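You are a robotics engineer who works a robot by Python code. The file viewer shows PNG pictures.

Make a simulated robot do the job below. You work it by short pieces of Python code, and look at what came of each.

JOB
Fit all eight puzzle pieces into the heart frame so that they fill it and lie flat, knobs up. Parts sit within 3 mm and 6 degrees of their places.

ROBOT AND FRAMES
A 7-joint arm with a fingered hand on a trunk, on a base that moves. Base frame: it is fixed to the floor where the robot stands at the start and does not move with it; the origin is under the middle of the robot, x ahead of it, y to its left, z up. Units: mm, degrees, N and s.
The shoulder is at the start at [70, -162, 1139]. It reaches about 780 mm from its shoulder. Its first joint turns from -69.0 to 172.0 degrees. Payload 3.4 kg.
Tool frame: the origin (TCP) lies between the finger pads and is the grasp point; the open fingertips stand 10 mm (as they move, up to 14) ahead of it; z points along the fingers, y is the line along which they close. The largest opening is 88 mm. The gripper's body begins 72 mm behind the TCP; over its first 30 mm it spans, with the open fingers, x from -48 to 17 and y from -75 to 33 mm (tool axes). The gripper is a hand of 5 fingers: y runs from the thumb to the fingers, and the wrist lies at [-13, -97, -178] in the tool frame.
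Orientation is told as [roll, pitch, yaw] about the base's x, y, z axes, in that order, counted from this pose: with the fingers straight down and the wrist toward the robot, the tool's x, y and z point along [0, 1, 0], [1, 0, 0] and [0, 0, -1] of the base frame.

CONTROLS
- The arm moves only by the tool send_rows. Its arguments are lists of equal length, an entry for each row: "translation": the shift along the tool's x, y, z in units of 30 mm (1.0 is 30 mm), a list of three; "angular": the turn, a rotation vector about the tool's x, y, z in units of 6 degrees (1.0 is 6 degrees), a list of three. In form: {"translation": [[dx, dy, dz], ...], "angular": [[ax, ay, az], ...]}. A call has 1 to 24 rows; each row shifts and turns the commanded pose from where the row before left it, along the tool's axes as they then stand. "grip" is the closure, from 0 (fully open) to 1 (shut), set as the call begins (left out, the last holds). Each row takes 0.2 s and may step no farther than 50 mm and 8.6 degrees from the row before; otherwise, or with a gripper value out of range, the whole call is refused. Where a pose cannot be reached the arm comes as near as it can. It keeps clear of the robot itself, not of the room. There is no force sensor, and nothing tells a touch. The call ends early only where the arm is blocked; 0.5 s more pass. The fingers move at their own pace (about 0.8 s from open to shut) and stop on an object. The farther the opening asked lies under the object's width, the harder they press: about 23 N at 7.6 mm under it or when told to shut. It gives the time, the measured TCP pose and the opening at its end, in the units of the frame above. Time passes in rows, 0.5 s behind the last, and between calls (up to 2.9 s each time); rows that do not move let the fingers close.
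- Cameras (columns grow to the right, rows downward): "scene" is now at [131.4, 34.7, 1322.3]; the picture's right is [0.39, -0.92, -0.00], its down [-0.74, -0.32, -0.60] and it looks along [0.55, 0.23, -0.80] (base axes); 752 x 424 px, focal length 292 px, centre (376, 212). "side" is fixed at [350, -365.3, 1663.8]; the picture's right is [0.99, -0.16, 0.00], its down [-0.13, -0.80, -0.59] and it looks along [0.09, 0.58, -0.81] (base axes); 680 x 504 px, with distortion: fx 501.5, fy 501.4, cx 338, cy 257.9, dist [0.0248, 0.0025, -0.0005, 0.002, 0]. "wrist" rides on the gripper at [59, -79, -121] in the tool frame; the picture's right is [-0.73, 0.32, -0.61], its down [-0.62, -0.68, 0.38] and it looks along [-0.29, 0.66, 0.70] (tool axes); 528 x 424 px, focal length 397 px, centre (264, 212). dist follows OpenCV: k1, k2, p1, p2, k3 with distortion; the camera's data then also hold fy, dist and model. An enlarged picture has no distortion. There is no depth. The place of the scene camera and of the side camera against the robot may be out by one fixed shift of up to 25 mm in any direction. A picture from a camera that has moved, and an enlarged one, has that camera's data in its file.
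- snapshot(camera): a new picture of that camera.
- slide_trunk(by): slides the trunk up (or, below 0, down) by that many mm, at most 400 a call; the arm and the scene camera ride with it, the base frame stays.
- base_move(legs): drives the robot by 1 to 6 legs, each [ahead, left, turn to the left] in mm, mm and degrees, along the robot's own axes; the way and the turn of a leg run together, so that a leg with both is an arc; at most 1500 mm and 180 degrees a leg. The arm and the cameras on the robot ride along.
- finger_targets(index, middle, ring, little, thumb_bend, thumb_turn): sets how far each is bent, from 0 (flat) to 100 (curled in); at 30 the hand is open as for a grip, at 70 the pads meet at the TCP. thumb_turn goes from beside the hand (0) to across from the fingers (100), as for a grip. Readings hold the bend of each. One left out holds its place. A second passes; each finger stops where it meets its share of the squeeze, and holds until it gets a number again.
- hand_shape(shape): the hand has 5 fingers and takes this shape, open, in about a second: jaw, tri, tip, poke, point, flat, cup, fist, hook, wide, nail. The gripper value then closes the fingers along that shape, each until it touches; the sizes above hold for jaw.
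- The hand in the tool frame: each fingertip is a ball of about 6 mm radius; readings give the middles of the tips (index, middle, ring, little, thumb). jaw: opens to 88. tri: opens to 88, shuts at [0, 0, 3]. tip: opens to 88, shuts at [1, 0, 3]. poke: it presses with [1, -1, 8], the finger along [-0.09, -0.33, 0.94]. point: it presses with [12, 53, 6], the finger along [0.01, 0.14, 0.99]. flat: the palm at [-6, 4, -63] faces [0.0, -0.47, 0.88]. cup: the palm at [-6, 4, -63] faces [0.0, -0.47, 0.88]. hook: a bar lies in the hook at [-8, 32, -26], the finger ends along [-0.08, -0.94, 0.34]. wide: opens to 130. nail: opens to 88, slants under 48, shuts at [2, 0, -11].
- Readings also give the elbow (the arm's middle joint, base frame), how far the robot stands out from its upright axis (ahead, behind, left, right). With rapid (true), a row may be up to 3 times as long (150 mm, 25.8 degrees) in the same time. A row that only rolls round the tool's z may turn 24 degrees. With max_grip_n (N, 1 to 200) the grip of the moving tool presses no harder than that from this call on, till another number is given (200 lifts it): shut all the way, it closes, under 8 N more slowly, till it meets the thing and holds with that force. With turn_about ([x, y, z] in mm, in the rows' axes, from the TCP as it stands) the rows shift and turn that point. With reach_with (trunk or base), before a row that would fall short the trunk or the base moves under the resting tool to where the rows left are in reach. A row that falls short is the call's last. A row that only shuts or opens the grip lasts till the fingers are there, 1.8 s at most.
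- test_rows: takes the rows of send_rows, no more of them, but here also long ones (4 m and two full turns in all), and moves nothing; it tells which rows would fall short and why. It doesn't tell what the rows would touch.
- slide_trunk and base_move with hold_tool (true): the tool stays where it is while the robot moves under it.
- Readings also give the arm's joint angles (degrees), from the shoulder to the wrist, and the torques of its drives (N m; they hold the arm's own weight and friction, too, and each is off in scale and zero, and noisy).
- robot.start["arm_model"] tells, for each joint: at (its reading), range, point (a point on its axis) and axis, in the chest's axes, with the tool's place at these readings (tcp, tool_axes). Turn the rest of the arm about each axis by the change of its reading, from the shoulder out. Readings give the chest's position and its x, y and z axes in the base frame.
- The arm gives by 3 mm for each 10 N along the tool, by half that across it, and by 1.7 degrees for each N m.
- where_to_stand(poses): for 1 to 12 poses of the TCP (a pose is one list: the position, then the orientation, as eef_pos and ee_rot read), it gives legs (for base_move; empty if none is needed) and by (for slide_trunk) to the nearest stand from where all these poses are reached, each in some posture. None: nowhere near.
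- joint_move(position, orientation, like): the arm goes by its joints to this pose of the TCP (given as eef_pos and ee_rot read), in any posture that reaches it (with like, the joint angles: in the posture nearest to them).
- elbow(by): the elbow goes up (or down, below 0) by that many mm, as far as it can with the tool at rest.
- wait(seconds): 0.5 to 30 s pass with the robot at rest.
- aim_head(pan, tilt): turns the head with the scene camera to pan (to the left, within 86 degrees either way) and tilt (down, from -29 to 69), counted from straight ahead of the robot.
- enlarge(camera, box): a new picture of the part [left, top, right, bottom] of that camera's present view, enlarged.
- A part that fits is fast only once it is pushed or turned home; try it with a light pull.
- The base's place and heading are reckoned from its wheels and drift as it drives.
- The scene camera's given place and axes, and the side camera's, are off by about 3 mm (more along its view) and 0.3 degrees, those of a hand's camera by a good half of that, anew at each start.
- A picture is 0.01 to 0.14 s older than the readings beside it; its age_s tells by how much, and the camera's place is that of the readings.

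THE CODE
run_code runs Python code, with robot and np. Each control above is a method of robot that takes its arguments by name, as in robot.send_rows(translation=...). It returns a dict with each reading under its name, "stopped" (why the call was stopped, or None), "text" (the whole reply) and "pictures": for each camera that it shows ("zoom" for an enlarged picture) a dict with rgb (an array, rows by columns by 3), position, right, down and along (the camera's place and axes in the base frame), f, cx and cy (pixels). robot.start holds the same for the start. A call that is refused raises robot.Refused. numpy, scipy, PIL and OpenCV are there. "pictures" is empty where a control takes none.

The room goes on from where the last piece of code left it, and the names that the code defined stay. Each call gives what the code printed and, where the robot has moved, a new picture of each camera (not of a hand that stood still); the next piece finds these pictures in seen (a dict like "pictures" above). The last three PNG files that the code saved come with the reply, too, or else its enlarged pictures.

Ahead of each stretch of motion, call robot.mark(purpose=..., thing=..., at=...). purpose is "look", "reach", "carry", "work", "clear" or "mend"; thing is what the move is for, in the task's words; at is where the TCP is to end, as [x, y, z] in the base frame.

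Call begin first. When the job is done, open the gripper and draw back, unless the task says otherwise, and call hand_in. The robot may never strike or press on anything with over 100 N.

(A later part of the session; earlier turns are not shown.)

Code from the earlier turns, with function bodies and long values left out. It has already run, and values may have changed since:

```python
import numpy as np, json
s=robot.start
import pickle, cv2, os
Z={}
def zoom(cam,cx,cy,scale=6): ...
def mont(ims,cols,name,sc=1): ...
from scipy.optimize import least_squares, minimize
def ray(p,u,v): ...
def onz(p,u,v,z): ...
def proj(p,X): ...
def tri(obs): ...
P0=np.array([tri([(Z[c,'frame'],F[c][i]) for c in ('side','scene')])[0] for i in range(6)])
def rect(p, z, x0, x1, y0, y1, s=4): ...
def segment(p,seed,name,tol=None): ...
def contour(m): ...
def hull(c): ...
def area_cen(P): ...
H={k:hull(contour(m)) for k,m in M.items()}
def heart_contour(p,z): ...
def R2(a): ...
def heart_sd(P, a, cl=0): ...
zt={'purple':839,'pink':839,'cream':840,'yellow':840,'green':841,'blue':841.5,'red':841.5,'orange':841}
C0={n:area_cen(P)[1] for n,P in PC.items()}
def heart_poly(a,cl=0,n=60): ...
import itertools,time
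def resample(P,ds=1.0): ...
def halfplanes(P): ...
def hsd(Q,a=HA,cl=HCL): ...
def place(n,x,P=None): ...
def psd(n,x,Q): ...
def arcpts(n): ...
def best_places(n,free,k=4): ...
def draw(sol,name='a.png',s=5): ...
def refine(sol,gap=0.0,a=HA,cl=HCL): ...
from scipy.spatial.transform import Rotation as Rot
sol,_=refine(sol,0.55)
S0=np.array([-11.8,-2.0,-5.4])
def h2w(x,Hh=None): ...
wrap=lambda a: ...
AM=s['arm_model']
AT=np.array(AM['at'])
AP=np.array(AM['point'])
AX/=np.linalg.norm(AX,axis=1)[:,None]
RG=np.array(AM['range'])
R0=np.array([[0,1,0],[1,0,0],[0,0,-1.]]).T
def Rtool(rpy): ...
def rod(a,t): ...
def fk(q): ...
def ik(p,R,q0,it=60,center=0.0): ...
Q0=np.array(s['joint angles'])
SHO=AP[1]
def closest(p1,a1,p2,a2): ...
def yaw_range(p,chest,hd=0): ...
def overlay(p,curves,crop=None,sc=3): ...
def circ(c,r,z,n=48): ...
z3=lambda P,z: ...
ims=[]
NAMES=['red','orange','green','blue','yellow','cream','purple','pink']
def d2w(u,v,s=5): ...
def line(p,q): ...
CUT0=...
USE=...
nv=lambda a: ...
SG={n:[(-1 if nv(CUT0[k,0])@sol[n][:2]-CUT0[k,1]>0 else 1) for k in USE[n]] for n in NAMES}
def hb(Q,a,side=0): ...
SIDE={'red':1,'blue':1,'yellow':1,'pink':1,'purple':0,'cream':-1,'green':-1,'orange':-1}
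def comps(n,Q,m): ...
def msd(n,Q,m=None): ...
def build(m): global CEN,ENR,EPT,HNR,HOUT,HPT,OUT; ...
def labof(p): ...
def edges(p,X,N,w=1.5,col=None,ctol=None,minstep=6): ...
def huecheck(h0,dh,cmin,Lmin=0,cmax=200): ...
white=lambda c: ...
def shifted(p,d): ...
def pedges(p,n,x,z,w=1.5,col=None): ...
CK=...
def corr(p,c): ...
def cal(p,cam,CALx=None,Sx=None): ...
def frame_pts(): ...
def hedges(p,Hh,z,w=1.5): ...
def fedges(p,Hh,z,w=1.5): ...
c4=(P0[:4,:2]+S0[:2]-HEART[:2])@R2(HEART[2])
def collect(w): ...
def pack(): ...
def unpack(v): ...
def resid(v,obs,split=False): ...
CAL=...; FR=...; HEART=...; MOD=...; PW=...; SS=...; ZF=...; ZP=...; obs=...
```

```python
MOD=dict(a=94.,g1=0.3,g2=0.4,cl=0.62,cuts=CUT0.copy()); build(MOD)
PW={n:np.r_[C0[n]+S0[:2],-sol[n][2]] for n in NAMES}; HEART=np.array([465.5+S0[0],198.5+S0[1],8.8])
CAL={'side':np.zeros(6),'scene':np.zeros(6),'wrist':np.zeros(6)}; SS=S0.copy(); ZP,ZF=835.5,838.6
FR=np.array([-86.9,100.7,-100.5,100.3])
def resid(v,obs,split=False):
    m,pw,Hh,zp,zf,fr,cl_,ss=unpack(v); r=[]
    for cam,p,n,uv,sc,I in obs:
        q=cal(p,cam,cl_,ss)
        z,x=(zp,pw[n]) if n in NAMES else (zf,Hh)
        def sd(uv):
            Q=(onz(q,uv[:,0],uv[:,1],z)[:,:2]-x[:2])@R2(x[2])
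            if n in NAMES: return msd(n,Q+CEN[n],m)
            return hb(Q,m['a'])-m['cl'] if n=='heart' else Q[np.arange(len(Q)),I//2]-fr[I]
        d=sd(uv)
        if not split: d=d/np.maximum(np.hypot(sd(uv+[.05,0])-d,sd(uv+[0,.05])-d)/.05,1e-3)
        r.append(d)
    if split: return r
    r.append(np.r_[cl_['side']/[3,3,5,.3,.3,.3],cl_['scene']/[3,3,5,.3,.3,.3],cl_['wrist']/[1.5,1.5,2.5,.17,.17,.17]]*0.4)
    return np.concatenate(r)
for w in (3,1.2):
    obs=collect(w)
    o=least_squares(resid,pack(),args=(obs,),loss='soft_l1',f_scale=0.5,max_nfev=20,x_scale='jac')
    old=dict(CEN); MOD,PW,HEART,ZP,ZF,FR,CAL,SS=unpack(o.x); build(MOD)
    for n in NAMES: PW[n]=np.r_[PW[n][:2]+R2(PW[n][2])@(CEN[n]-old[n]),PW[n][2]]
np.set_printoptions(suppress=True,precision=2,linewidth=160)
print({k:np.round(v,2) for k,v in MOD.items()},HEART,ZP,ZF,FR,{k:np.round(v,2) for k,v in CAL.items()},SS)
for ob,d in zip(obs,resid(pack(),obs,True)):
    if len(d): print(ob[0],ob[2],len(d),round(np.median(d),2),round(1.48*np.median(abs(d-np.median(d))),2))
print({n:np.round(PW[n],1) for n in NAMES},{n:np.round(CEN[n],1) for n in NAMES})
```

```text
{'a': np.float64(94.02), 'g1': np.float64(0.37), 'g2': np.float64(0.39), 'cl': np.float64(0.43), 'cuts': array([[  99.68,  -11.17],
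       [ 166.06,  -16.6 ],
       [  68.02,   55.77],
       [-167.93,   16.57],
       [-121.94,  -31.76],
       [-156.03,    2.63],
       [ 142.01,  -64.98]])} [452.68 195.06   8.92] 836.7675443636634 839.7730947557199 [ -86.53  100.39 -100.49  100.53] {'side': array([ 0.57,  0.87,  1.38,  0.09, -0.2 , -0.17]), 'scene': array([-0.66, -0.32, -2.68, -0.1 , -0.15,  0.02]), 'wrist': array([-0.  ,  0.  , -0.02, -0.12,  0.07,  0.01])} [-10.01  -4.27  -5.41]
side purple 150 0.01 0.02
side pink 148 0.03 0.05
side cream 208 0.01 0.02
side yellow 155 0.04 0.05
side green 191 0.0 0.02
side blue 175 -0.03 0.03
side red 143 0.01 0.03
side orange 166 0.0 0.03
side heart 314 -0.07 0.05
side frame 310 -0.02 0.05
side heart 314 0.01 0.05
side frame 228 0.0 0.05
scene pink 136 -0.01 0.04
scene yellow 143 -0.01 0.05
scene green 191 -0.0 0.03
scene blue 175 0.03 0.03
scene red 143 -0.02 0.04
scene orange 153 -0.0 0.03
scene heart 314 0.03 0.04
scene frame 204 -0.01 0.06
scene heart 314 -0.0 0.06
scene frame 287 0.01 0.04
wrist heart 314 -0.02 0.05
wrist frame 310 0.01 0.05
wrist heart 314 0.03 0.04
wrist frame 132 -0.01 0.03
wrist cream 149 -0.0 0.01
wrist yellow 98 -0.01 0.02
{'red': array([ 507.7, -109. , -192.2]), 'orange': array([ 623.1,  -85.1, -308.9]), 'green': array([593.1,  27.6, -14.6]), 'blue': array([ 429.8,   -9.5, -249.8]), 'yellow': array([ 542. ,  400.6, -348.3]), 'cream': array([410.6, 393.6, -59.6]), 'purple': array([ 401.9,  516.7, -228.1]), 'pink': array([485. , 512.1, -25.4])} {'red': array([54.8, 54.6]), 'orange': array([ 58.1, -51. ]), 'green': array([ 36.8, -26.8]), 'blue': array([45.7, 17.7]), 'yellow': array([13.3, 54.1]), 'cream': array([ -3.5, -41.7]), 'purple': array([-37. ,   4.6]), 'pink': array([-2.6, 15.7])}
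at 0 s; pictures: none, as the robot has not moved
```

```python
CMD=dict(p=np.array(s['eef_pos'],float),R=Rtool(s['ee_rot']))
def rows_from(poses,p,R):
    T=[];A=[]
    for p2,R2_ in poses:
        T.append((R.T@(p2-p)/30).tolist()); A.append((np.degrees(Rot.from_matrix(R.T@R2_).as_rotvec())/6).tolist()); p,R=p2,R2_
    return T,A
def test(wps,start=None):
    p,R=CMD['p'],CMD['R']; poses=[]; y=yaw_of(R); pp=p
    for w in wps:
        k=max(1,int(np.ceil(abs(w[3]-y)/60)))
        for i in range(1,k+1): poses.append((pp+(np.array(w[:3],float)-pp)*i/k,Rtool([0,0,y+(w[3]-y)*i/k])))
        y=w[3]; pp=np.array(w[:3],float)
    T,A=rows_from(poses,p,R); return robot.test_rows(translation=T,angular=A)
def yaw_of(R): return Rot.from_matrix(R@R0.T).as_euler('xyz',degrees=True)[2]
def tgt(n): return h2w(np.r_[CEN[n],0])
for n,ys in [('orange',(0,20,40)),('green',(-20,0,20)),('blue',(60,80,100,120)),('red',(-110,-90,-70,120,140))]:
    t=tgt(n)
    for y in ys:
        d=wrap(t[2]-PW[n][2])
        if n=='red' and y<0:d+=360
        a=PW[n]
        r=test([(*a[:2],900,y),(*a[:2],847,y),(*a[:2],880,y),(*t[:2],880,y+d),(*t[:2],850,y+d)])
        print(n,y,round(y+d),r['text'].replace('\n',' | ')[:330])
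```

```text
orange 0 -42 would fall short: row 4, 5 (row 4: joint 2, 6 at its end (1 is at the shoulder); short by 6.0 mm and 1.0 degrees; no clear posture reaches the last pose from here; it does with the base 71.0 mm ahead and 71.0 to the left; it does with the tool turned by [15.0, 1.0, 0.0] degrees about the base axes; with reach_with the robot look
orange 20 -22 every row is in reach | fingertips at the last pose, as now bent (base frame): [[564.0, 140.0, 848.0], [560.0, 127.0, 847.0], [555.0, 114.0, 850.0], [548.0, 103.0, 866.0], [471.0, 173.0, 849.0]]
orange 40 -2 would fall short: row 1, 2, 3 (row 1: joint 7 at its end (1 is at the shoulder); short by 12.0 mm and 1.0 degrees; another posture of the arm reaches the last pose; with reach_with the robot looks for a place from which the rows are in reach) | fingertips at the last pose, as now bent (base frame): [[566.0, 157.0, 848.0], [567.0
green -20 4 every row is in reach | fingertips at the last pose, as now bent (base frame): [[541.0, 183.0, 848.0], [543.0, 169.0, 847.0], [544.0, 155.0, 850.0], [542.0, 142.0, 866.0], [442.0, 171.0, 849.0]]
green 0 24 every row is in reach | fingertips at the last pose, as now bent (base frame): [[535.0, 199.0, 848.0], [542.0, 186.0, 847.0], [547.0, 174.0, 850.0], [551.0, 161.0, 866.0], [446.0, 155.0, 849.0]]
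green 20 44 every row is in reach | fingertips at the last pose, as now bent (base frame): [[524.0, 212.0, 848.0], [535.0, 203.0, 847.0], [544.0, 192.0, 850.0], [552.0, 182.0, 866.0], [456.0, 140.0, 849.0]]
blue 60 -41 would fall short: row 5, 6 (row 5: joint 2, 6 at its end (1 is at the shoulder); short by 34.0 mm and 14.0 degrees; no clear posture reaches the last pose from here; it does with the base 0.0 mm ahead and 100.0 to the left; it does with the tool turned by [15.0, 1.0, 0.0] degrees about the base axes; with reach_with the robot lo
blue 80 -21 would fall short: row 2, 3, 4, 6, 7 (row 2: joint 7 at its end (1 is at the shoulder); short by 21.0 mm and 5.0 degrees; no clear posture reaches the last pose from here; it does with the base 71.0 mm ahead and 71.0 to the left; it does with the tool turned by [14.0, 6.0, 0.0] degrees about the base axes; with reach_with the rob
blue 100 -1 would fall short: row 2, 3, 4, 5 (row 2: joint 7 at its end (1 is at the shoulder); short by 66.0 mm and 20.0 degrees; another posture of the arm reaches the last pose; with reach_with the robot looks for a place from which the rows are in reach) | fingertips at the last pose, as now bent (base frame): [[543.0, 224.0, 848.0], [5
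blue 120 19 would fall short: row 2, 3, 4, 5 (row 2: joint 3, 5 at its end (1 is at the shoulder); short by 75.0 mm and 26.0 degrees; another posture of the arm reaches the last pose; with reach_with the robot looks for a place from which the rows are in reach) | fingertips at the last pose, as now bent (base frame): [[539.0, 240.0, 848.0],
red -110 91 would fall short: row 2, 4, 8, 9 (row 2: joint 3, 6 at its end (1 is at the shoulder); short by 12.0 mm and 3.0 degrees; another posture of the arm reaches the last pose; with reach_with the robot looks for a place from which the rows are in reach) | fingertips at the last pose, as now bent (base frame): [[492.0, 307.0, 848.0], 
red -90 111 would fall short: row 8, 9 (row 8: joint 7 at its end (1 is at the shoulder); short by 77.0 mm and 42.0 degrees; no clear posture reaches the last pose from here; it does with the base 100.0 mm ahead and 0.0 to the left; it does with the tool turned by [11.0, -28.0, 0.0] degrees about the base axes; with reach_with the robot loo
red -70 131 would fall short: row 7, 8, 9 (row 7: joint 7 at its end (1 is at the shoulder); short by 22.0 mm and 11.0 degrees; no clear posture reaches the last pose from here; it does with the base 71.0 mm ahead and 71.0 to the left; with reach_with the robot looks for a place from which the rows are in reach) | fingertips at the last pos
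red 120 -39 would fall short: row 2, 3, 4, 5, 7, 8 (row 2: joint 7 at its end (1 is at the shoulder); short by 168.0 mm and 45.0 degrees; no clear posture reaches the last pose from here; it does with the base 0.0 mm ahead and 100.0 to the left and the trunk moved by -150.0; it does with the tool turned by [30.0, 3.0, 0.0] degrees about the
red 140 -19 would fall short: row 2, 3, 4, 5, 6, 7, 8, 9 (row 2: joint 7 at its end (1 is at the shoulder); short by 41.0 mm and 15.0 degrees; no clear posture reaches the last pose from here; it does with the base 71.0 mm ahead and 71.0 to the left; it does with the tool turned by [14.0, -5.0, 0.0] degrees about the base axes; with reach_w
at 0 s; pictures: scene, wrist, side
```

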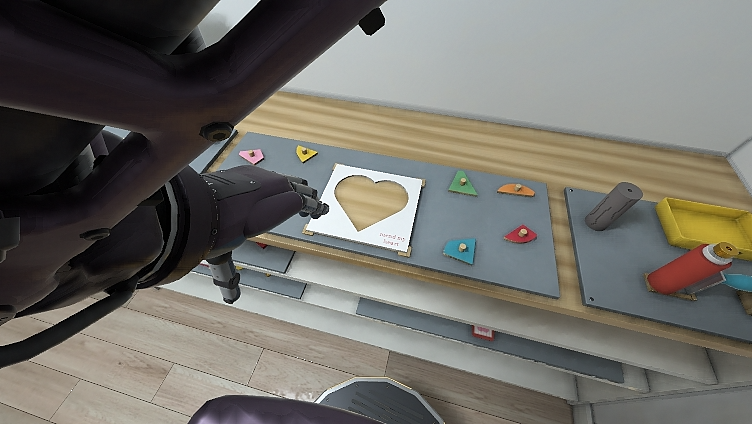

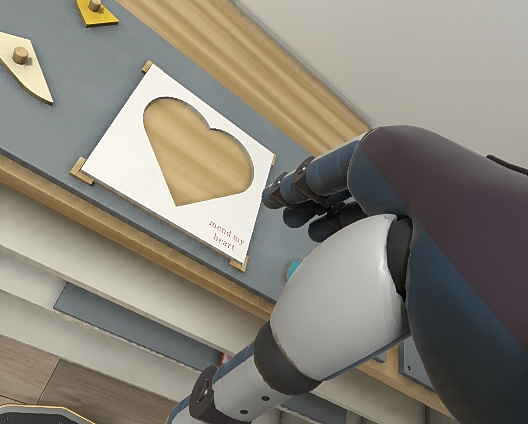

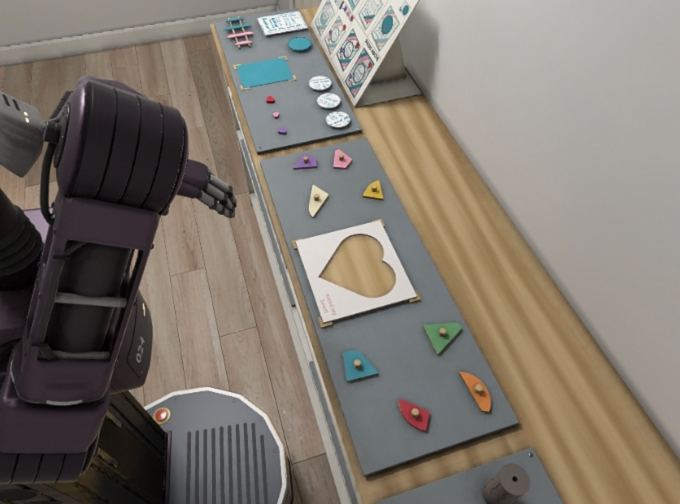

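```python
WR=np.array([109.94,166.35,119.12]); TA=np.array(AM['tool_axes']).T; WT=TA.T@(WR-np.array(AM['tcp']))
def vrod(a,t):
    K=np.array([[0,-a[2],a[1]],[a[2],0,-a[0]],[-a[1],a[0],0]]); t=np.asarray(t)[...,None,None]
    return np.eye(3)+np.sin(t)*K+(1-np.cos(t))*(K@K)
def dec3(R,a1,a2,a3):
    """R=rot(a1,t1)rot(a2,t2)rot(a3,t3): both solutions, vectorised"""
    v=R@a3; k=v@a1
    A=a1@a3-(a1@a2)*(a2@a3); Bc=a1@np.cross(a2,a3); Cc=k-(a1@a2)*(a2@a3)
    ph=np.arctan2(Bc,A); ac=np.arccos(np.clip(Cc/np.hypot(A,Bc),-1,1)); out=[]
    for sg in(1,-1):
        t2=ph+sg*ac; R2m=vrod(a2,t2); u=R2m@a3
        up=u-(u@a1)[...,None]*a1; vp=v-(v@a1)[...,None]*a1
        t1=np.arctan2(np.cross(up,vp)@a1,(up*vp).sum(-1))
        R3=np.swapaxes(vrod(a1,t1)@R2m,-1,-2)@R; b=np.cross(a3,a2); b/=np.linalg.norm(b); w=R3@b
        t3=np.arctan2(np.cross(b,w)@a3,w@b); out.append(np.degrees(np.stack([t1,t2,t3],-1)))
    return out
q4s=np.linspace(2,144,600); W4=np.array([rod(AX[3],np.radians(q-AT[3]))@(WR-AP[3])+AP[3] for q in q4s])-SHO; L4=np.linalg.norm(W4,axis=1)
im_=L4.argmax(); q4s,W4,L4=q4s[im_:],W4[im_:],L4[im_:]
SW=np.radians(np.arange(0,360,5))
def allik(p,R):
    W=p+R@WT-SHO; L=np.linalg.norm(W)
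    if L>L4.max()-3 or L<L4.min(): return None
    q4=np.interp(L,L4[::-1],q4s[::-1]); R4=rod(AX[3],np.radians(q4-AT[3])); w0=R4@(WR-AP[3])+AP[3]-SHO
    def fr(w,e):
        w=w/np.linalg.norm(w); e=e-(e@w)*w; e/=np.linalg.norm(e); return np.stack([w,e,np.cross(w,e)],1)
    Rs=vrod(W/L,SW)@(fr(W,np.array([0,0,1.]))@fr(w0,AP[3]-SHO).T)   # swivel 0 = elbow up
    Rw=np.swapaxes(Rs@R4,-1,-2)@(R@TA.T); el=Rs@(AP[3]-SHO)+SHO
    res=[]
    for a in dec3(Rs,*AX[:3]):
        for b in dec3(Rw,*AX[4:]):
            q=np.c_[a,np.full(len(a),q4-AT[3]),b]+AT; mid=RG.mean(1); q=wrap(q-mid)+mid; res.append(q)
    q=np.array(res); mg=np.minimum(q-RG[:,0],RG[:,1]-q).min(-1)
    return q,mg,el
def table(p,chest,hd=0,ys=range(-180,181,15)):
    Rb=Rot.from_euler('z',hd,degrees=True).as_matrix(); pl=Rb.T@(np.array(p)-chest); out=[]
    for y in ys:
        r=allik(pl,Rtool([0,0,y-hd]))
        if r is None: out.append('  .'); continue
        q,mg,el=r; mg=np.where(el[None,:,2]+chest[2]>960,mg,-99)
        out.append('%3d'%mg.max() if mg.max()>0 else '  -')
    return ' '.join(out)
print(' '*14+' '.join('%3d'%(y if y>-100 else -y) for y in range(-180,181,15)))
for by in (0,150,250,330):
  for cz in (1139,1240):
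    ch=np.array([-by*0.1,by,cz]); print(by,cz)
    for n,P in [('heart',(480,210))]+[(n,PW[n][:2]) for n in NAMES]: print('%-13s'%n,table([*P,848],ch))
```

```text
2   9  14  18  24  31  38  42  43  39  28   .   .   .   .   .   .   .
green           .   .   .   .   .   .   .   .   4  11  16  20  25  32  37  42  41  37  25   .   .   .   .   .   .
blue            4   0   -   0   1   2   4   7   7   9   8  10  11  17  19  22  26  32  38  36  29  22  15   9   4
yellow          .   .   .   .   .   .   .   .   .   .   .   .   .   .   .   .   .   .   .   .   .   .   .   .   .
cream           .   .   .   .   .   .   .   .   .   .   .   .   .   .   .   -   -   .   .   .   .   .   .   .   .
purple          .   .   .   .   .   .   .   .   .   .   .   .   .   .   .   .   .   .   .   .   .   .   .   .   .
pink            .   .   .   .   .   .   .   .   .   .   .   .   .   .   .   .   .   .   .   .   .   .   .   .   .
0 1240
heart           .   .   .   .   .   .   .   .   .   .   -   0   6  12  15  18  19  17  13   .   .   .   .   .   .
red             .   .   -   -   -   2   4   6   8   8  12  16  25  35  43  49  48  44  35  26  16   5   -   .   .
orange          .   .   .   .   .   .   .   .  12  17  23  29  37  43  48  46  35   .   .   .   .   .   .   .   .
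green           .   .   .   .   .   .   .   .   .  10  17  23  29  35  38  38  35  29   .   .   .   .   .   .   .
blue            5   2   0   0   2   2   3   5   5   5   7   7  11  17  27  34  38  43  44  39  31  24  16  10   5
yellow          .   .   .   .   .   .   .   .   .   .   .   .   .   .   .   .   .   .   .   .   .   .   .   .   .
cream           .   .   .   .   .   .   .   .   .   .   .   .   .   .   .   .   .   .   .   .   .   .   .   .   .
purple          .   .   .   .   .   .   .   .   .   .   .   .   .   .   .   .   .   .   .   .   .   .   .   .   .
pink            .   .   .   .   .   .   .   .   .   .   .   .   .   .   .   .   .   .   .   .   .   .   .   .   .
150 1139
heart           .   .   .   .   -   -   -   0   4   8  11  14  19  22  30  36  41  41  38  33  23  11   -   .   .
red             -   -   -   6   2   1   3   5   7  11  17  25  34  40  45  42  37  27  18   7   -   -   .   .   -
orange          .   .   .   .   .   .  11   9  13  19  25  33  40  43  42  36  22   .   .   .   .   .   .   .   .
green           .   .   .   .   .   .   -   5  10  13  17  24  31  38  43  43  39  29  12   .   .   .   .   .   .
blue            1   -   -   -   1   3   2   3   4   4   5  11  15  16  20  25  31  38  33  26  18  13   7   2   1
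yellow          .   .   .   .   .   .   .   .   .   .   .   .   -   -   2   4   2   .   .   .   .   .   .   .   .
cream           .   .   .   .   .   .   .   .   .   -   -   -   -   5  11  15  18  18  17  14   8   -   .   .   .
purple          .   .   .   .   .   .   .   .   .   .   .   .   .   -   -   -   -   -   .   .   .   .   .   .   .
pink            .   .   .   .   .   .   .   .   .   .   .   .   .   .   .   .   .   .   .   .   .   .   .   .   .
150 1240
heart           .   .   .   .   .   .   -   0   3   8  10  13  18  25  33  41  44  42  39  33  22   6   .   .   .
red             .   .   .   7   6   5   6  10  12  16  22  31  41  49  53  50  43  32  19   4   .   .   .   .   .
orange          .   .   .   .   .   .   .   .  20  25  32  40  47  51  41   .   .   .   .   .   .   .   .   .   .
green           .   .   .   .   .   .   .   8  12  17  22  29  38  45  50  48  42   .   .   .   .   .   .   .   .
blue            3   3   2   2   3   5   4   3   4   5   7  13  21  29  32  37  43  44  38  30  23  16  10   6   3
yellow          .   .   .   .   .   .   .   .   .   .   .   .   .   .   .   .   .   .   .   .   .   .   .   .   .
cream           .   .   .   .   .   .   .   .   .   .   -   -   0   6  11  14  16  16  13   8   .   .   .   .   .
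purple          .   .   .   .   .   .   .   .   .   .   .   .   .   .   .   .   .   .   .   .   .   .   .   .   .
pink            .   .   .   .   .   .   .   .   .   .   .   .   .   .   .   .   .   .   .   .   .   .   .   .   .
250 1139
heart           -   -   -   -   -   -   1   4   8   9  11  14  19  26  34  39  42  42  36  27  18   9   -   -   -
red             .   .   -   6  14  10   8   8  12  18  26  34  40  44  43  35  25  13   .   .   .   .   .   .   .
orange          .   .   .   .   .   .   .  17  19  25  32  39  43  44  30   .   .   .   .   .   .   .   .   .   .
green           .   .   .   .   .   .   4   8  12  16  22  30  37  42  44  40  31  12   .   .   .   .   .   .   .
blue            0   4   3   1   -   0   0   2   2   5  10  19  21  25  30  36  38  31  23  17   9   2   -   -   0
yellow          .   .   .   .   .   .   .   .   .   .   1   8  14  20  24  25  25  22  14   .   .   .   .   .   .
cream           .   .   .   .   .   -   -   -   -   -   1   5  11  17  24  30  34  36  35  32  27  19   9   -   .
purple          .   .   .   .   .   .   .   .   .   .   -   -   -   2   8  11  13  14  12   8   2   .   .   .   .
pink            .   .   .   .   .   .   .   .   .   .   .   -   -   1   5   8   8   6   -   .   .   .   .   .   .
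250 1240
heart           .   .   .   .   -   -   2   5   6   9  12  15  21  29  39  46  48  45  38  30  19   8   .   .   .
red             .   .   .   .  18  14  11  14  18  25  33  43  52  56  48  42  26   .   .   .   .   .   .   .   .
orange          .   .   .   .   .   .   .   .  22  34  41  41  35   .   .   .   .   .   .   .   .   .   .   .   .
green           .   .   .   .   .   .   .  13  18  23  29  36  44  50  51  41   .   .   .   .   .   .   .   .   .
blue            2   7   7   2   4   4   4   6   6  10  16  25  33  37  42  48  47  39  29  21  13   6   2   0   2
yellow          .   .   .   .   .   .   .   .   .   .   .   4  11  16  19  20  18   .   .   .   .   .   .   .   .
cream           .   .   .   .   .   .   .   -   -   -   1   5  11  17  23  31  34  34  32  28  23  15   .   .   .
purple          .   .   .   .   .   .   .   .   .   .   .   -   -   2   6   9  11  10   8   1   .   .   .   .   .
pink            .   .   .   .   .   .   .   .   .   .   .   .   .   -   -   2   1   .   .   .   .   .   .   .   .
330 1139
heart           -   -   -   -   -   0   2   5   7   8  11  16  21  30  35  41  44  38  32  22  13   3   -   -   -
red             .   .   .   .  15  21  19  18  19  25  33  42  45  44  36  23   .   .   .   .   .   .   .   .   .
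orange          .   .   .   .   .   .   .   .  26  32  38  36  24   .   .   .   .   .   .   .   .   .   .   .   .
green           .   .   .   .   .   .  14  11  17  21  27  35  41  44  42  32   .   .   .   .   .   .   .   .   .
blue            -   4  12   8   7   5   4   4   7  11  19  29  32  37  43  42  31  23  14   6   -   -   -   -   -
yellow          .   .   .   .   .   .   .   .   0   6  13  19  24  30  35  38  38  35  28   .   .   .   .   .   .
cream           -   -   -   -   -   -   -   1   3   7  10  13  16  18  25  31  34  40  41  36  30  22  13   4   -
purple          .   .   .   .   .   .   .   -   -   -   -   2   6  12  18  24  28  29  27  24  19  12   1   .   .
pink            .   .   .   .   .   .   .   .   .   -   -   4  10  16  21  24  24  23  20  13   .   .   .   .   .
330 1240
heart           .   .   .   0   -   2   4   6   8   9  12  18  27  36  44  49  47  42  36  25  14   2   .   .   .
red             .   .   .   .   .  26  22  22  28  35  44  52  56  48  33   .   .   .   .   .   .   .   .   .   .
orange          .   .   .   .   .   .   .   .   .   .   .   .   .   .   .   .   .   .   .   .   .   .   .   .   .
green           .   .   .   .   .   .   .  17  23  29  36  44  51  47  32   .   .   .   .   .   .   .   .   .   .
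blue            -   4  13  11   9   6   7   8  12  18  26  37  44  49  55  50  40  29  18   8   -   -   .   -   -
yellow          .   .   .   .   .   .   .   .   .   5  12  18  24  30  33  34  32  27   .   .   .   .   .   .   .
cream           -   .   .   .   -   -   -   0   2   5   9  10  13  18  27  35  42  46  42  38  31  22  12   2   -
purple          .   .   .   .   .   .   .   .   -   -   -   1   7  13  19  25  26  26  24  20  14   3   .   .   .
pink            .   .   .   .   .   .   .   .   .   .   -   3  10  15  18  20  20  18  11   .   .   .   .   .   .
at 0 s; pictures: none, as the robot has not moved
```

```python
DY={n:wrap(tgt(n)[2]-PW[n][2]) for n in NAMES}; print(DY)
YS=np.arange(-150,166,15)
def mprof(p,chest,hd,ys):
    Rb=Rot.from_euler('z',hd,degrees=True).as_matrix(); pl=Rb.T@(np.array(p)-chest); out=[]
    for y in ys:
        r=allik(pl,Rtool([0,0,y-hd]))
        if r is None: out.append(-50); continue
        q,mg,el=r; out.append(np.where(el[None,:,2]+chest[2]>980,mg,-50).max())
    return np.array(out)
nT=nv(8.9); res=[]
t0=time.time()
for hd in (0,20,40):
  for by in (200,260,320):
    for cz in (1139,1220):
        ch=np.array([(25-nT[1]*by)/nT[0],by,cz]); row={}
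        for n in NAMES:
            a=mprof([*PW[n][:2],847],ch,hd,YS); d=DY[n]
            b=mprof([*tgt(n)[:2],850],ch,hd,YS+d); m=np.minimum(a,b); row[n]=(int(m.max()),int(YS[m.argmax()]))
        print(hd,np.round(ch),min(v[0] for v in row.values()),' '.join('%s %d@%d'%(n[:3],*v) for n,v in row.items()))
print(time.time()-t0)
```

```text
{'red': np.float64(-158.88963621448448), 'orange': np.float64(-42.19753890950483), 'green': np.float64(23.552705286685466), 'blue': np.float64(-101.26126634162864), 'yellow': np.float64(-2.787666795383984), 'cream': np.float64(68.55932792482844), 'purple': np.float64(-122.93188181297057), 'pink': np.float64(34.28857103422999)}
0 [  -6.  200. 1139.] -1 red 9@-135 ora 22@45 gre 42@45 blu 20@105 yel 17@45 cre 22@45 pur 4@75 pin -1@60
0 [  -6.  200. 1220.] -50 red 12@-135 ora 17@30 gre 47@45 blu 20@105 yel 13@45 cre 23@45 pur 1@60 pin -50@-150
0 [ -15.  260. 1139.] 8 red 14@-120 ora 18@30 gre 42@30 blu 16@90 yel 28@45 cre 23@45 pur 8@105 pin 12@60
0 [ -15.  260. 1220.] 6 red 17@-120 ora 14@15 gre 47@30 blu 20@105 yel 25@45 cre 26@45 pur 6@105 pin 8@60
0 [ -25.  320. 1139.] 10 red 19@-105 ora 10@0 gre 42@30 blu 16@90 yel 36@60 cre 25@30 pur 12@120 pin 23@60
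0 [ -25.  320. 1220.] 10 red 21@-105 ora 10@-15 gre 47@15 blu 19@90 yel 34@45 cre 24@30 pur 15@120 pin 20@60
20 [  -6.  200. 1139.] 4 red 21@-120 ora 23@60 gre 39@60 blu 19@120 yel 34@90 cre 24@45 pur 4@150 pin 30@75
20 [  -6.  200. 1220.] 7 red 23@-120 ora 23@60 gre 46@60 blu 22@120 yel 40@90 cre 28@60 pur 7@135 pin 26@60
20 [ -15.  260. 1139.] 5 red 29@-120 ora 21@45 gre 36@45 blu 19@-150 yel 34@90 cre 21@45 pur 5@165 pin 34@60
20 [ -15.  260. 1220.] 14 red 30@-120 ora 16@30 gre 44@45 blu 19@-150 yel 42@90 cre 26@45 pur 14@150 pin 38@60
20 [ -25.  320. 1139.] 11 red 32@-105 ora 12@-90 gre 38@45 blu 21@-150 yel 37@90 cre 16@45 pur 11@165 pin 34@60
20 [ -25.  320. 1220.] 11 red 36@-105 ora 11@-75 gre 44@30 blu 22@-150 yel 41@90 cre 25@45 pur 17@150 pin 41@60
40 [  -6.  200. 1139.] 6 red 37@-105 ora 15@15 gre 37@75 blu 25@-150 yel 29@105 cre 20@75 pur 6@-15 pin 29@75
40 [  -6.  200. 1220.] 9 red 34@-90 ora 23@60 gre 39@60 blu 24@-135 yel 38@105 cre 26@60 pur 9@165 pin 38@75
40 [ -15.  260. 1139.] 11 red 37@-105 ora 19@-75 gre 36@60 blu 27@-150 yel 31@105 cre 20@90 pur 11@15 pin 36@90
40 [ -15.  260. 1220.] 12 red 35@-90 ora 19@-90 gre 41@60 blu 27@-135 yel 40@105 cre 21@60 pur 12@165 pin 41@75
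40 [ -25.  320. 1139.] 12 red 36@-105 ora 25@-75 gre 37@45 blu 28@-150 yel 31@105 cre 21@150 pur 12@30 pin 38@75
40 [ -25.  320. 1220.] 18 red 33@-90 ora 26@-75 gre 43@45 blu 23@-150 yel 39@90 cre 21@165 pur 18@165 pin 42@75
28.69038987159729
at 0 s; pictures: none, as the robot has not moved
```

```python
def mmap(p,chest,hd):
    Rb=Rot.from_euler('z',hd,degrees=True).as_matrix(); pl=Rb.T@(np.array(p)-chest)
    ys=np.arange(-180,180,5); im=np.zeros((len(ys),72*2+2,3),np.uint8)
    for i,y in enumerate(ys):
        r=allik(pl,Rtool([0,0,y-hd]))
        if r is None: continue
        q,mg,el=r
        for w,sg in enumerate((1,-1)):
            m=np.where(q[...,5]*sg>0,mg,-99); b=m.argmax(0); mm=m.max(0); qq=q[b,np.arange(72)]
            lim=np.minimum(qq-RG[:,0],RG[:,1]-qq).argmin(1)
            c=np.where(mm[:,None]>0,np.clip(mm*6+60,0,255)[:,None]*np.array([0.3,1,0.3]),np.array([[90,0,0],[90,90,0],[90,0,90],[50,50,50],[0,0,160],[60,60,60],[200,60,0]])[lim])
            im[i,w*74:w*74+72]=np.roll(c,36,0)
    im=cv2.resize(im,None,fx=3,fy=3,interpolation=cv2.INTER_NEAREST)
    for y in(-90,0,90): im[(y+180)//5*3]=200
    im[:,108]=200; im[:,108+222]=200
    return im
ch=np.array([-25,320,1139.]);ims=[]
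for n,P in [('heart',(480,210))]+[(n,PW[n][:2]) for n in NAMES]:
    im=mmap([*P,848],ch,10); cv2.putText(im,n,(3,14),0,.5,(255,255,255)); ims.append(np.pad(im,((0,8),(0,10),(0,0)),constant_values=255))
mont(ims,3,'a.png',1.1)
q,mg,el=allik(np.array(s['eef_pos'])-[.4,.4,1138.8],Rtool([0,0,0])); d=abs(q-Q0).max(-1); i=np.unravel_index(d.argmin(),d.shape); print(i,np.degrees(SW[i[1]]),q[i],el[i[1]])
q,mg,el=allik(np.array([480,210,848])-ch,Rtool([0,0,30]))
for k in range(0,72,3): b=mg[:,k].argmax(); print(k*5,el[k]+ch,q[b,k],round(mg[b,k]))
```

```text
(np.int64(2), np.int64(7)) 35.0 [148.92 -18.   -84.39 116.56 -71.84  79.61 -46.07] [214.81 -39.02 245.61]
0 [ 323.25  152.41 1276.24] [-58.48 178.93  -0.66 110.21 138.08  27.88  12.58] -32
15 [ 319.82   96.85 1269.26] [-59.34 167.64   9.3  110.21 155.56  20.5  -14.43] -21
30 [ 312.21   45.18 1248.8 ] [-62.35 156.68  20.08 110.21   5.95 -18.25 125.82] -10
45 [ 300.93    0.92 1216.25] [ 111.93   33.47 -147.33  110.21 -147.58   22.8   -90.04] 0
60 [ 286.74  -32.93 1173.82] [ 102.64   42.11 -131.75  110.21 -134.6    31.19 -112.65] 15
75 [ 270.63  -54.04 1124.42] [  89.02   48.14 -112.21  110.21 -129.72   41.   -127.61] 34
90 [ 253.68  -61.   1071.4 ] [ 71.96  50.28 -89.39 110.21  51.05 -51.17  40.84] 30
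105 [ 237.05  -53.31 1018.38] [ 55.01  47.92 -66.68 110.21  49.41 -61.29  30.76] 20
120 [221.88 -31.5  968.98] [ 41.61  41.72 -47.35 110.21  46.05 -71.03  21.12] 10
135 [209.19   2.93 926.55] [ 32.53  32.98 -31.96 110.21  41.23 -80.11  11.32] 1
150 [199.86  47.65 894.  ] [ 26.98  22.77 -19.5  110.21  35.01 -88.24   0.95] -7
165 [194.52  99.6  873.53] [ 24.08  11.79  -8.78 110.21  27.4  -95.06 -10.28] -14
180 [193.52 155.25 866.55] [  23.33    0.49    1.15  110.21   18.5  -100.2   -22.47] -19
195 [196.95 210.8  873.53] [  24.54  -10.77   11.12  110.21    8.55 -103.28  -35.5 ] -22
210 [204.57 262.47 894.  ] [  27.89  -21.62   21.91  110.21   -1.93 -104.05  -48.99] -23
225 [215.85 306.73 926.55] [  33.87  -31.61   34.46  110.21  -12.28 -102.42  -62.37] -21
240 [230.03 340.58 968.98] [ 43.23 -40.03  49.82 110.21 -21.89 -98.55 -75.13] -18
255 [ 246.14  361.7  1018.38] [ 56.54 -45.85  68.77 110.21 149.66  92.77  93.04] -23
270 [ 263.09  368.65 1071.4 ] [ 72.86 -47.89  90.57 110.21 142.56  85.42  82.15] -25
285 [ 279.72  360.96 1124.42] [ 89.09 -45.63 112.29 110.21 136.84  76.91  72.03] -23
300 [ 294.89  339.16 1173.82] [102.19 -39.65 131.06 110.21 132.54  67.56  62.34] -17
315 [ 307.58  304.72 1216.25] [111.36 -31.13 146.25 110.21 129.76  57.65  52.62] -8
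330 [ 316.91  260.01 1248.8 ] [117.18 -21.08 158.68 110.21 128.88  47.46  42.15] -12
345 [ 322.26  208.05 1269.26] [120.41 -10.19 169.4  110.21 130.88  37.34  29.67] -22
at 0 s; pictures: a.png
```

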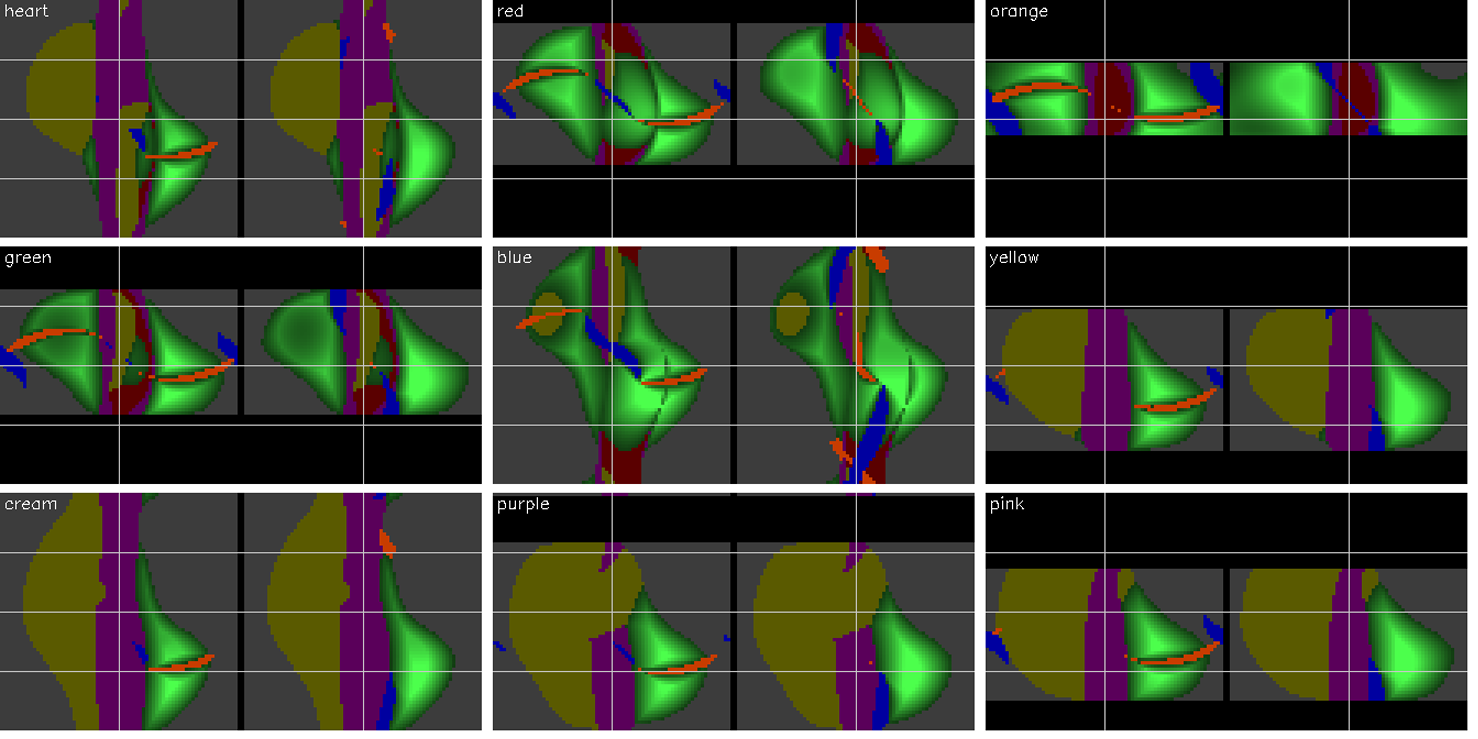

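```python
def bestq(p,y,chest,hd):
    Rb=Rot.from_euler('z',hd,degrees=True).as_matrix(); pl=Rb.T@(np.array(p)-chest)
    r=allik(pl,Rtool([0,0,y-hd]))
    if r is None: return -50,None,None
    q,mg,el=r; sw=np.degrees(SW)
    m=np.where((q[...,5]<0)&((sw>=30)&(sw<=125))[None]&(el[None,:,2]+chest[2]>980),mg,-50); i=np.unravel_index(m.argmax(),m.shape)
    return m[i],q[i],sw[i[1]]
YS=np.arange(-130,166,10)
for hd,by,dx,cz in [(0,320,25,1139),(10,290,25,1139),(10,320,25,1139),(10,320,25,1200),(10,350,25,1139),(20,290,25,1200),(20,320,25,1200),(10,320,0,1139),(0,350,25,1139),(0,200,25,1139),(10,240,25,1139),(0,420,25,1139)]:
    ch=np.array([(dx-nT[1]*by)/nT[0],by,cz]); row={}
    for n in NAMES:
        d=DY[n]+(360 if n=='red' else 0)
        m=np.array([min(bestq([*PW[n][:2],847],y,ch,hd)[0],bestq([*PW[n][:2],900],y,ch,hd)[0],bestq([*tgt(n)[:2],850],y+d,ch,hd)[0]) for y in YS]); row[n]=(int(m.max()),int(YS[m.argmax()]))
    print(hd,np.round(ch),min(v[0] for v in row.values()),' '.join('%s %d@%d'%(n[:3],*v) for n,v in row.items()))
```

```text
0 [ -25.  320. 1139.] 6 red 6@-80 ora 13@10 gre 39@20 blu 14@80 yel 36@60 cre 25@30 pur 14@130 pin 23@60
10 [ -20.  290. 1139.] 9 red 9@-70 ora 17@30 gre 37@30 blu 13@100 yel 37@80 cre 21@40 pur 9@150 pin 32@60
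10 [ -25.  320. 1139.] 11 red 11@-70 ora 14@20 gre 38@30 blu 13@90 yel 38@80 cre 18@40 pur 11@150 pin 35@50
10 [ -25.  320. 1200.] 11 red 11@-70 ora 13@10 gre 45@30 blu 15@90 yel 40@80 cre 23@40 pur 16@140 pin 35@60
10 [ -30.  350. 1139.] 8 red 12@-80 ora 8@0 gre 39@20 blu 12@80 yel 38@80 cre 16@40 pur 12@150 pin 36@50
20 [ -20.  290. 1200.] 12 red 15@-70 ora 18@30 gre 42@40 blu 17@100 yel 39@90 cre 20@50 pur 12@150 pin 39@60
20 [ -25.  320. 1200.] 11 red 16@-70 ora 11@10 gre 41@30 blu 13@90 yel 39@90 cre 17@50 pur 14@150 pin 40@60
10 [ -50.  320. 1139.] 10 red 10@-80 ora 10@0 gre 39@20 blu 13@80 yel 39@70 cre 23@30 pur 13@130 pin 35@50
0 [ -30.  350. 1139.] 8 red 8@-80 ora 9@-10 gre 39@10 blu 14@80 yel 39@70 cre 22@30 pur 15@130 pin 28@60
0 [  -6.  200. 1139.] -1 red 4@-70 ora 24@50 gre 39@30 blu 18@100 yel 18@50 cre 23@50 pur 4@70 pin -1@60
10 [ -12.  240. 1139.] 8 red 9@-60 ora 21@50 gre 38@40 blu 16@100 yel 36@80 cre 25@40 pur 8@130 pin 23@60
0 [ -40.  420. 1139.] -50 red 8@-90 ora -50@-130 gre 40@0 blu 12@60 yel 39@50 cre 18@20 pur 19@130 pin 34@40
at 0 s; pictures: none, as the robot has not moved
```

```python
robot.mark(purpose='reach',thing='puzzle pieces',at=[148,532,1080])
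r=robot.base_move(legs=[[2,318,10]]); print(r['text'])
robot.mark(purpose='look',thing='heart frame',at=r['eef_pos'])
r=robot.aim_head(pan=-22,tilt=52); print(r['text'])
LAST=r
```

```text
time: 2.2
eef_pos: [149.3, 521.6, 1080.1]
ee_rot: [0.1, 0.0, 10.1]
width: 87.8
shape: jaw
bend: [30.0, 30.0, 30.0, 30.0, 30.0, 97.0]
fingertips: [[5.0, 49.1, 2.1], [-9.2, 49.7, 3.2], [-23.1, 49.8, -0.9], [-36.2, 47.9, -15.5], [-0.4, -49.6, 1.2]]
joint angles: [148.1, -18.1, -83.9, 116.4, -72.3, 80.5, -45.9]
joint torques: [4.38, 5.29, 2.61, -3.28, -0.51, 0.29, 0.0]
elbow: [196.5, 312.5, 1381.5]
trunk travel left (down, up): [-625.0, 315.0]
robot x, y, heading: [-22.7, 312.4, 10.3]
stands out: [289.0, 261.0, 261.0, 261.0]
chest position: [-23.0, 309.8, 1138.8]
chest axes: [[0.9846, 0.1751, -0.0001], [-0.1751, 0.9846, 0.0014], [0.0003, -0.0014, 1.0]]
head pan, tilt: [23.2, 53.5]
time: 3.8
eef_pos: [147.4, 523.4, 1080.1]
ee_rot: [0.0, 0.0, 10.1]
width: 87.8
shape: jaw
bend: [30.0, 30.0, 30.0, 30.0, 30.0, 97.0]
fingertips: [[5.0, 49.1, 2.1], [-9.2, 49.7, 3.2], [-23.1, 49.8, -0.9], [-36.2, 47.9, -15.5], [-0.4, -49.6, 1.2]]
joint angles: [148.1, -18.1, -83.9, 116.4, -72.3, 80.5, -45.8]
joint torques: [4.55, 5.82, 2.78, -3.01, -0.48, 0.32, 0.01]
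elbow: [196.5, 312.5, 1381.5]
trunk travel left (down, up): [-625.0, 315.0]
robot x, y, heading: [-22.8, 312.6, 10.3]
stands out: [289.0, 261.0, 261.0, 261.0]
chest position: [-24.3, 310.5, 1139.1]
chest axes: [[0.9845, 0.1751, 0.0], [-0.1751, 0.9845, 0.0002], [0.0, -0.0001, 1.0]]
head pan, tilt: [-21.9, 52.0]
at 4 s; pictures: scene, wrist, side
```

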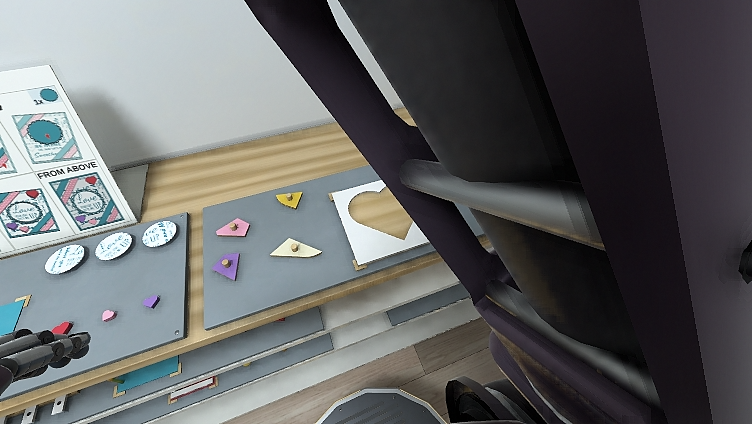

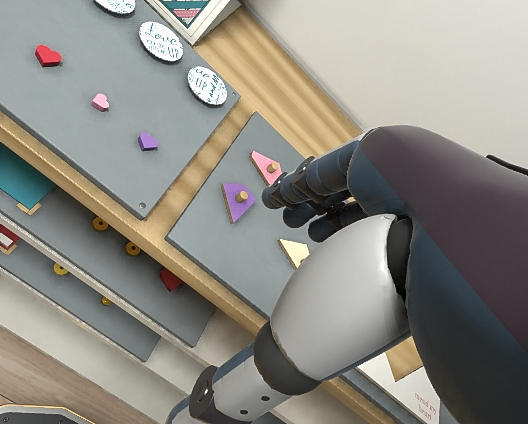

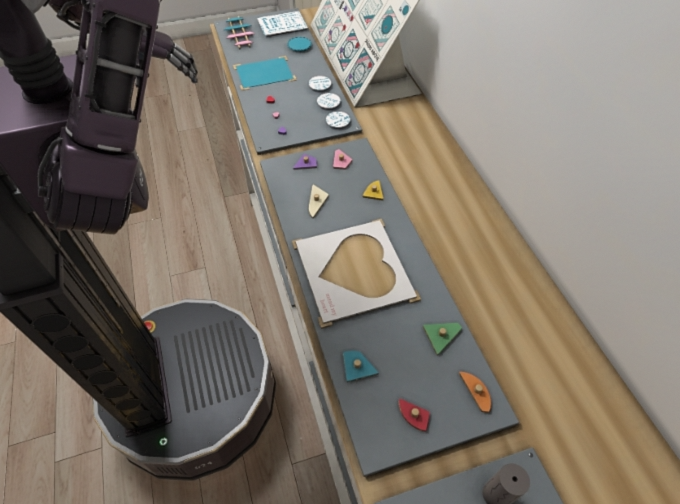

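```python
TB=np.array([0,0,0.,0.])   # model world -> reckoned base frame: x,y,z,yaw about the heart
PIV=np.array([450,200,0.])
def Rz(a): return Rot.from_euler('z',a,degrees=True).as_matrix()
def w2b(X,T=None):
    T=TB if T is None else T; return (np.asarray(X,float)-PIV)@Rz(T[3]).T+PIV+T[:3]
def b2w(X,T=None):
    T=TB if T is None else T; return (np.asarray(X,float)-PIV-T[:3])@Rz(T[3])+PIV
def inW(p,T=None):
    T=TB if T is None else T; q=dict(p); q['position']=b2w(p['position'],T)
    for k in('right','down','along'): q[k]=np.array(p[k])@Rz(T[3])
    return q
PZ={n:ZP for n in NAMES}
def wz(u,v,sc):
    p=zoom('wrist',u,v,sc); labof(p); return p
def pres(q,n,uv,x,z):
    def sd(uv):
        Q=(onz(q,uv[:,0],uv[:,1],z)[:,:2]-x[:2])@R2(x[2])
        if n in NAMES: return msd(n,Q+CEN[n])
        if n=='heart': return hb(Q,MOD['a'])-MOD['cl']
        return np.max([FR[0]-Q[:,0],Q[:,0]-FR[1],FR[2]-Q[:,1],Q[:,1]-FR[3]],0)
    d=sd(uv); return d/np.maximum(np.hypot(sd(uv+[.05,0])-d,sd(uv+[0,.05])-d)/.05,1e-3)
pw_=wz(262,200,3); ps_=zoom('scene',310,230,3.2); labof(ps_)
for cam,p,ns in[('wrist',pw_,['purple','pink','cream']),('scene',ps_,['purple','pink','cream','yellow'])]:
    T=np.zeros(4)
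    for w in(8,4,1.5):
        q=inW(cal(p,cam),T); ob=[]
        for n in ns:
            uv,ok,sc,_=pedges(q,n,PW[n],ZP,w,CK[n]); ob.append((n,uv[ok]))
        f=lambda T:np.concatenate([pres(inW(cal(p,cam),T),n,uv,PW[n],ZP) for n,uv in ob if len(uv)]+[[T[2]/3]])
        o=least_squares(f,T,loss='cauchy',f_scale=w/2); T=o.x
    print(cam,T,[len(u) for _,u in ob],np.median(abs(o.fun)))
    if cam=='wrist': TW=T
CH=np.array(LAST['chest position']); HD=10.1
m,qg,sw=bestq([623,-85,920],20,CH,HD); print(m,qg,sw)
qs=np.array(LAST['joint angles'])
for t in np.linspace(0,1,11):
    x,R,ps,_=fk(qs+(qg-qs)*t); print(round(t,1),Rz(HD)@x+CH,Rz(HD)@ps[3]+CH,Rz(HD)@R[:,2])
```

```text
wrist [ 2.9  -2.17  0.11 -0.16] [150, 97, 95] 0.06834226204531632
scene [ 3.62 -2.22 -0.41 -0.24] [150, 137, 205, 140] 0.0601336832722543
32.080506796993944 [  92.23   61.92 -107.52   44.08  124.77  -48.92  -39.23] 75.0
0.0 [ 147.82  523.31 1080.79] [ 197.07  310.77 1382.58] [-0.  0. -1.]
0.1 [ 119.23  543.77 1108.07] [ 236.35  276.37 1377.67] [-0.48  0.2  -0.85]
0.2 [ 120.47  585.1  1180.67] [ 272.38  239.72 1364.38] [-0.72  0.53 -0.44]
0.3 [ 187.45  619.51 1279.4 ] [ 303.22  201.3  1343.69] [-0.59  0.81  0.08]
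0.4 [ 325.28  612.71 1363.28] [ 327.18  161.68 1317.01] [-0.11  0.88  0.47]
0.5 [ 501.13  543.39 1391.23] [ 342.96  121.48 1286.04] [0.47 0.68 0.56]
0.6 [ 659.92  415.92 1344.98] [ 349.69   81.4  1252.74] [0.9  0.3  0.32]
0.7 [ 753.42  258.57 1238.36] [ 346.97   42.18 1219.18] [ 0.99 -0.09 -0.13]
0.8 [ 763.98  108.42 1108.02] [ 334.9     4.61 1187.46] [ 0.75 -0.3  -0.59]
0.9 [708.61  -7.79 993.42] [ 314.05  -30.49 1159.53] [ 0.35 -0.26 -0.9 ]
1.0 [622.96 -84.97 919.88] [ 285.49  -62.3  1137.16] [ 0.  0. -1.]
at 4 s; pictures: 059_zoom.png, 060_zoom.png
```

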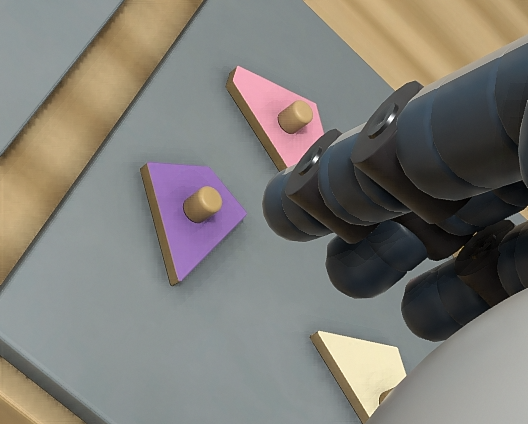

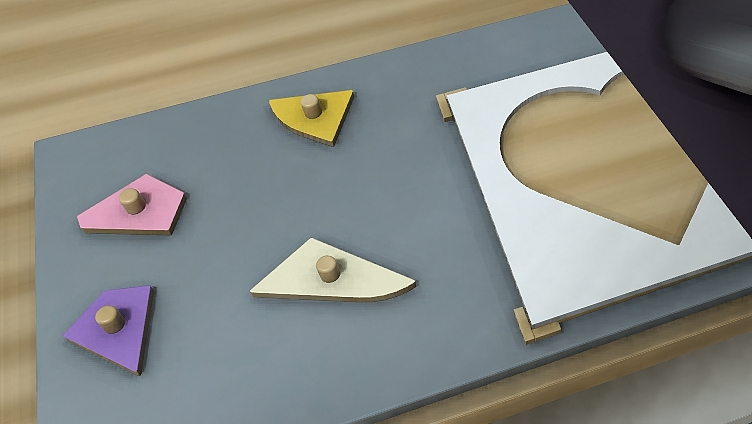

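```python
TB=np.array([3.1,-2.2,0,-0.18])
sp=cal(seen['side'],'side')
print('wall foot',[onz(sp,u,v,822)@np.r_[nT,0] for u,v in[(425,100),(680,462)]])
res=[]
for P in [(300,350,1080),(350,300,1050),(350,200,1050),(420,200,1020),(420,100,1020),(480,100,1020),(300,150,1100),(250,300,1100),(400,400,1050),(480,250,1050),(350,0,1050)]:
  for y in(-30,0,20,45,70,100):
    pl=Rz(HD).T@(np.array(P)-CH); r=allik(pl,Rtool([0,0,y-HD]))
    if r is None: continue
    q,mg,el=r
    for b,k in zip(*np.where((mg>8)&(q[...,5]<0)&(SW<2.3)[None]&(SW>.5)[None])):
        if k%2: continue
        X=np.array([fk(qs+(q[b,k]-qs)*t)[0] for t in np.linspace(0,1,9)]); e=X[-1]-X[0]
        t=np.clip((X-X[0])@e/(e@e),0,1); dev=np.linalg.norm(X-X[0]-t[:,None]*e,axis=1).max()
        res.append((dev,P,y,q[b,k],k*5,mg[b,k]))
res.sort(key=lambda x:x[0]); seenk=set()
for x in res:
    if (x[1],x[2]) in seenk: continue
    seenk.add((x[1],x[2])); print(x)
    if len(seenk)>14:break
```

```text
wall foot [np.float64(847.091132326764), np.float64(853.9698262846524)]
(np.float64(87.17948689120118), (400, 400, 1050), 20, array([ 148.58,   10.71, -135.06,  124.26,   84.36,  -39.14,   99.88]), np.int64(30), np.float64(11.936260859714679))
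(np.float64(96.50450268275827), (400, 400, 1050), 45, array([ 143.99,   20.48, -134.35,  123.34,   86.13,  -28.92,   68.22]), np.int64(40), np.float64(12.645467526073787))
(np.float64(97.3086180622708), (350, 300, 1050), -30, array([ 153.05,   12.86, -130.93,  135.97,  101.46,  -67.33,  139.05]), np.int64(30), np.float64(8.031982521879371))
(np.float64(108.69000125692624), (400, 400, 1050), 0, array([ 146.49,    6.49, -130.29,  120.99,   91.65,  -53.69,  114.13]), np.int64(30), np.float64(16.705273115972915))
(np.float64(143.0262394767442), (400, 400, 1050), 70, array([ 136.85,   27.68, -130.28,  117.19,  114.9 ,  -26.12,   12.81]), np.int64(50), np.float64(16.721919276890247))
(np.float64(147.33950394030595), (400, 400, 1050), -30, array([ 142.47,   -0.33, -126.7 ,  110.78,  105.95,  -71.76,  131.05]), np.int64(30), np.float64(9.244720608857307))
(np.float64(147.85655509033032), (350, 300, 1050), 70, array([ 148.81,   47.98, -138.95,  135.15,  111.08,  -30.48,    9.57]), np.int64(60), np.float64(8.046849332407021))
(np.float64(168.73081471951744), (300, 350, 1080), 100, array([ 142.71,   40.76, -124.91,  129.63,  141.77,  -37.13,  -30.48]), np.int64(60), np.float64(14.371309036280678))
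(np.float64(193.59052089499693), (480, 250, 1050), 20, array([ 141.13,   45.62, -136.86,  120.51,   81.83,  -47.99,   64.71]), np.int64(60), np.float64(10.139977203871297))
(np.float64(201.11694633456378), (480, 250, 1050), 0, array([ 137.3 ,   41.96, -130.8 ,  121.5 ,   77.31,  -63.32,   88.7 ]), np.int64(60), np.float64(16.20424293673807))
(np.float64(209.55558102808246), (350, 300, 1050), 100, array([ 142.54,   46.03, -137.08,  123.76,  146.49,  -40.55,  -49.6 ]), np.int64(60), np.float64(9.92456778902158))
(np.float64(225.55994572111103), (400, 400, 1050), 100, array([ 126.08,   30.08, -121.31,  105.02,  142.9 ,  -41.97,  -41.94]), np.int64(60), np.float64(21.10324350581368))
(np.float64(238.1557175860366), (480, 250, 1050), 45, array([ 133.75,   53.33, -128.65,  114.48,   98.66,  -43.99,   22.19]), np.int64(70), np.float64(18.352277519201834))
(np.float64(240.28725104495604), (420, 200, 1020), 45, array([ 137.64,   70.13, -131.66,  129.89,   89.31,  -49.25,   24.56]), np.int64(80), np.float64(14.111413326383172))
(np.float64(248.79418082142487), (420, 100, 1020), 20, array([ -3.37, 137.89, -15.49, 131.8 ,  86.72, -14.37,  45.69]), np.int64(40), np.float64(9.109794716900893))
at 4 s; pictures: none, as the robot has not moved
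```

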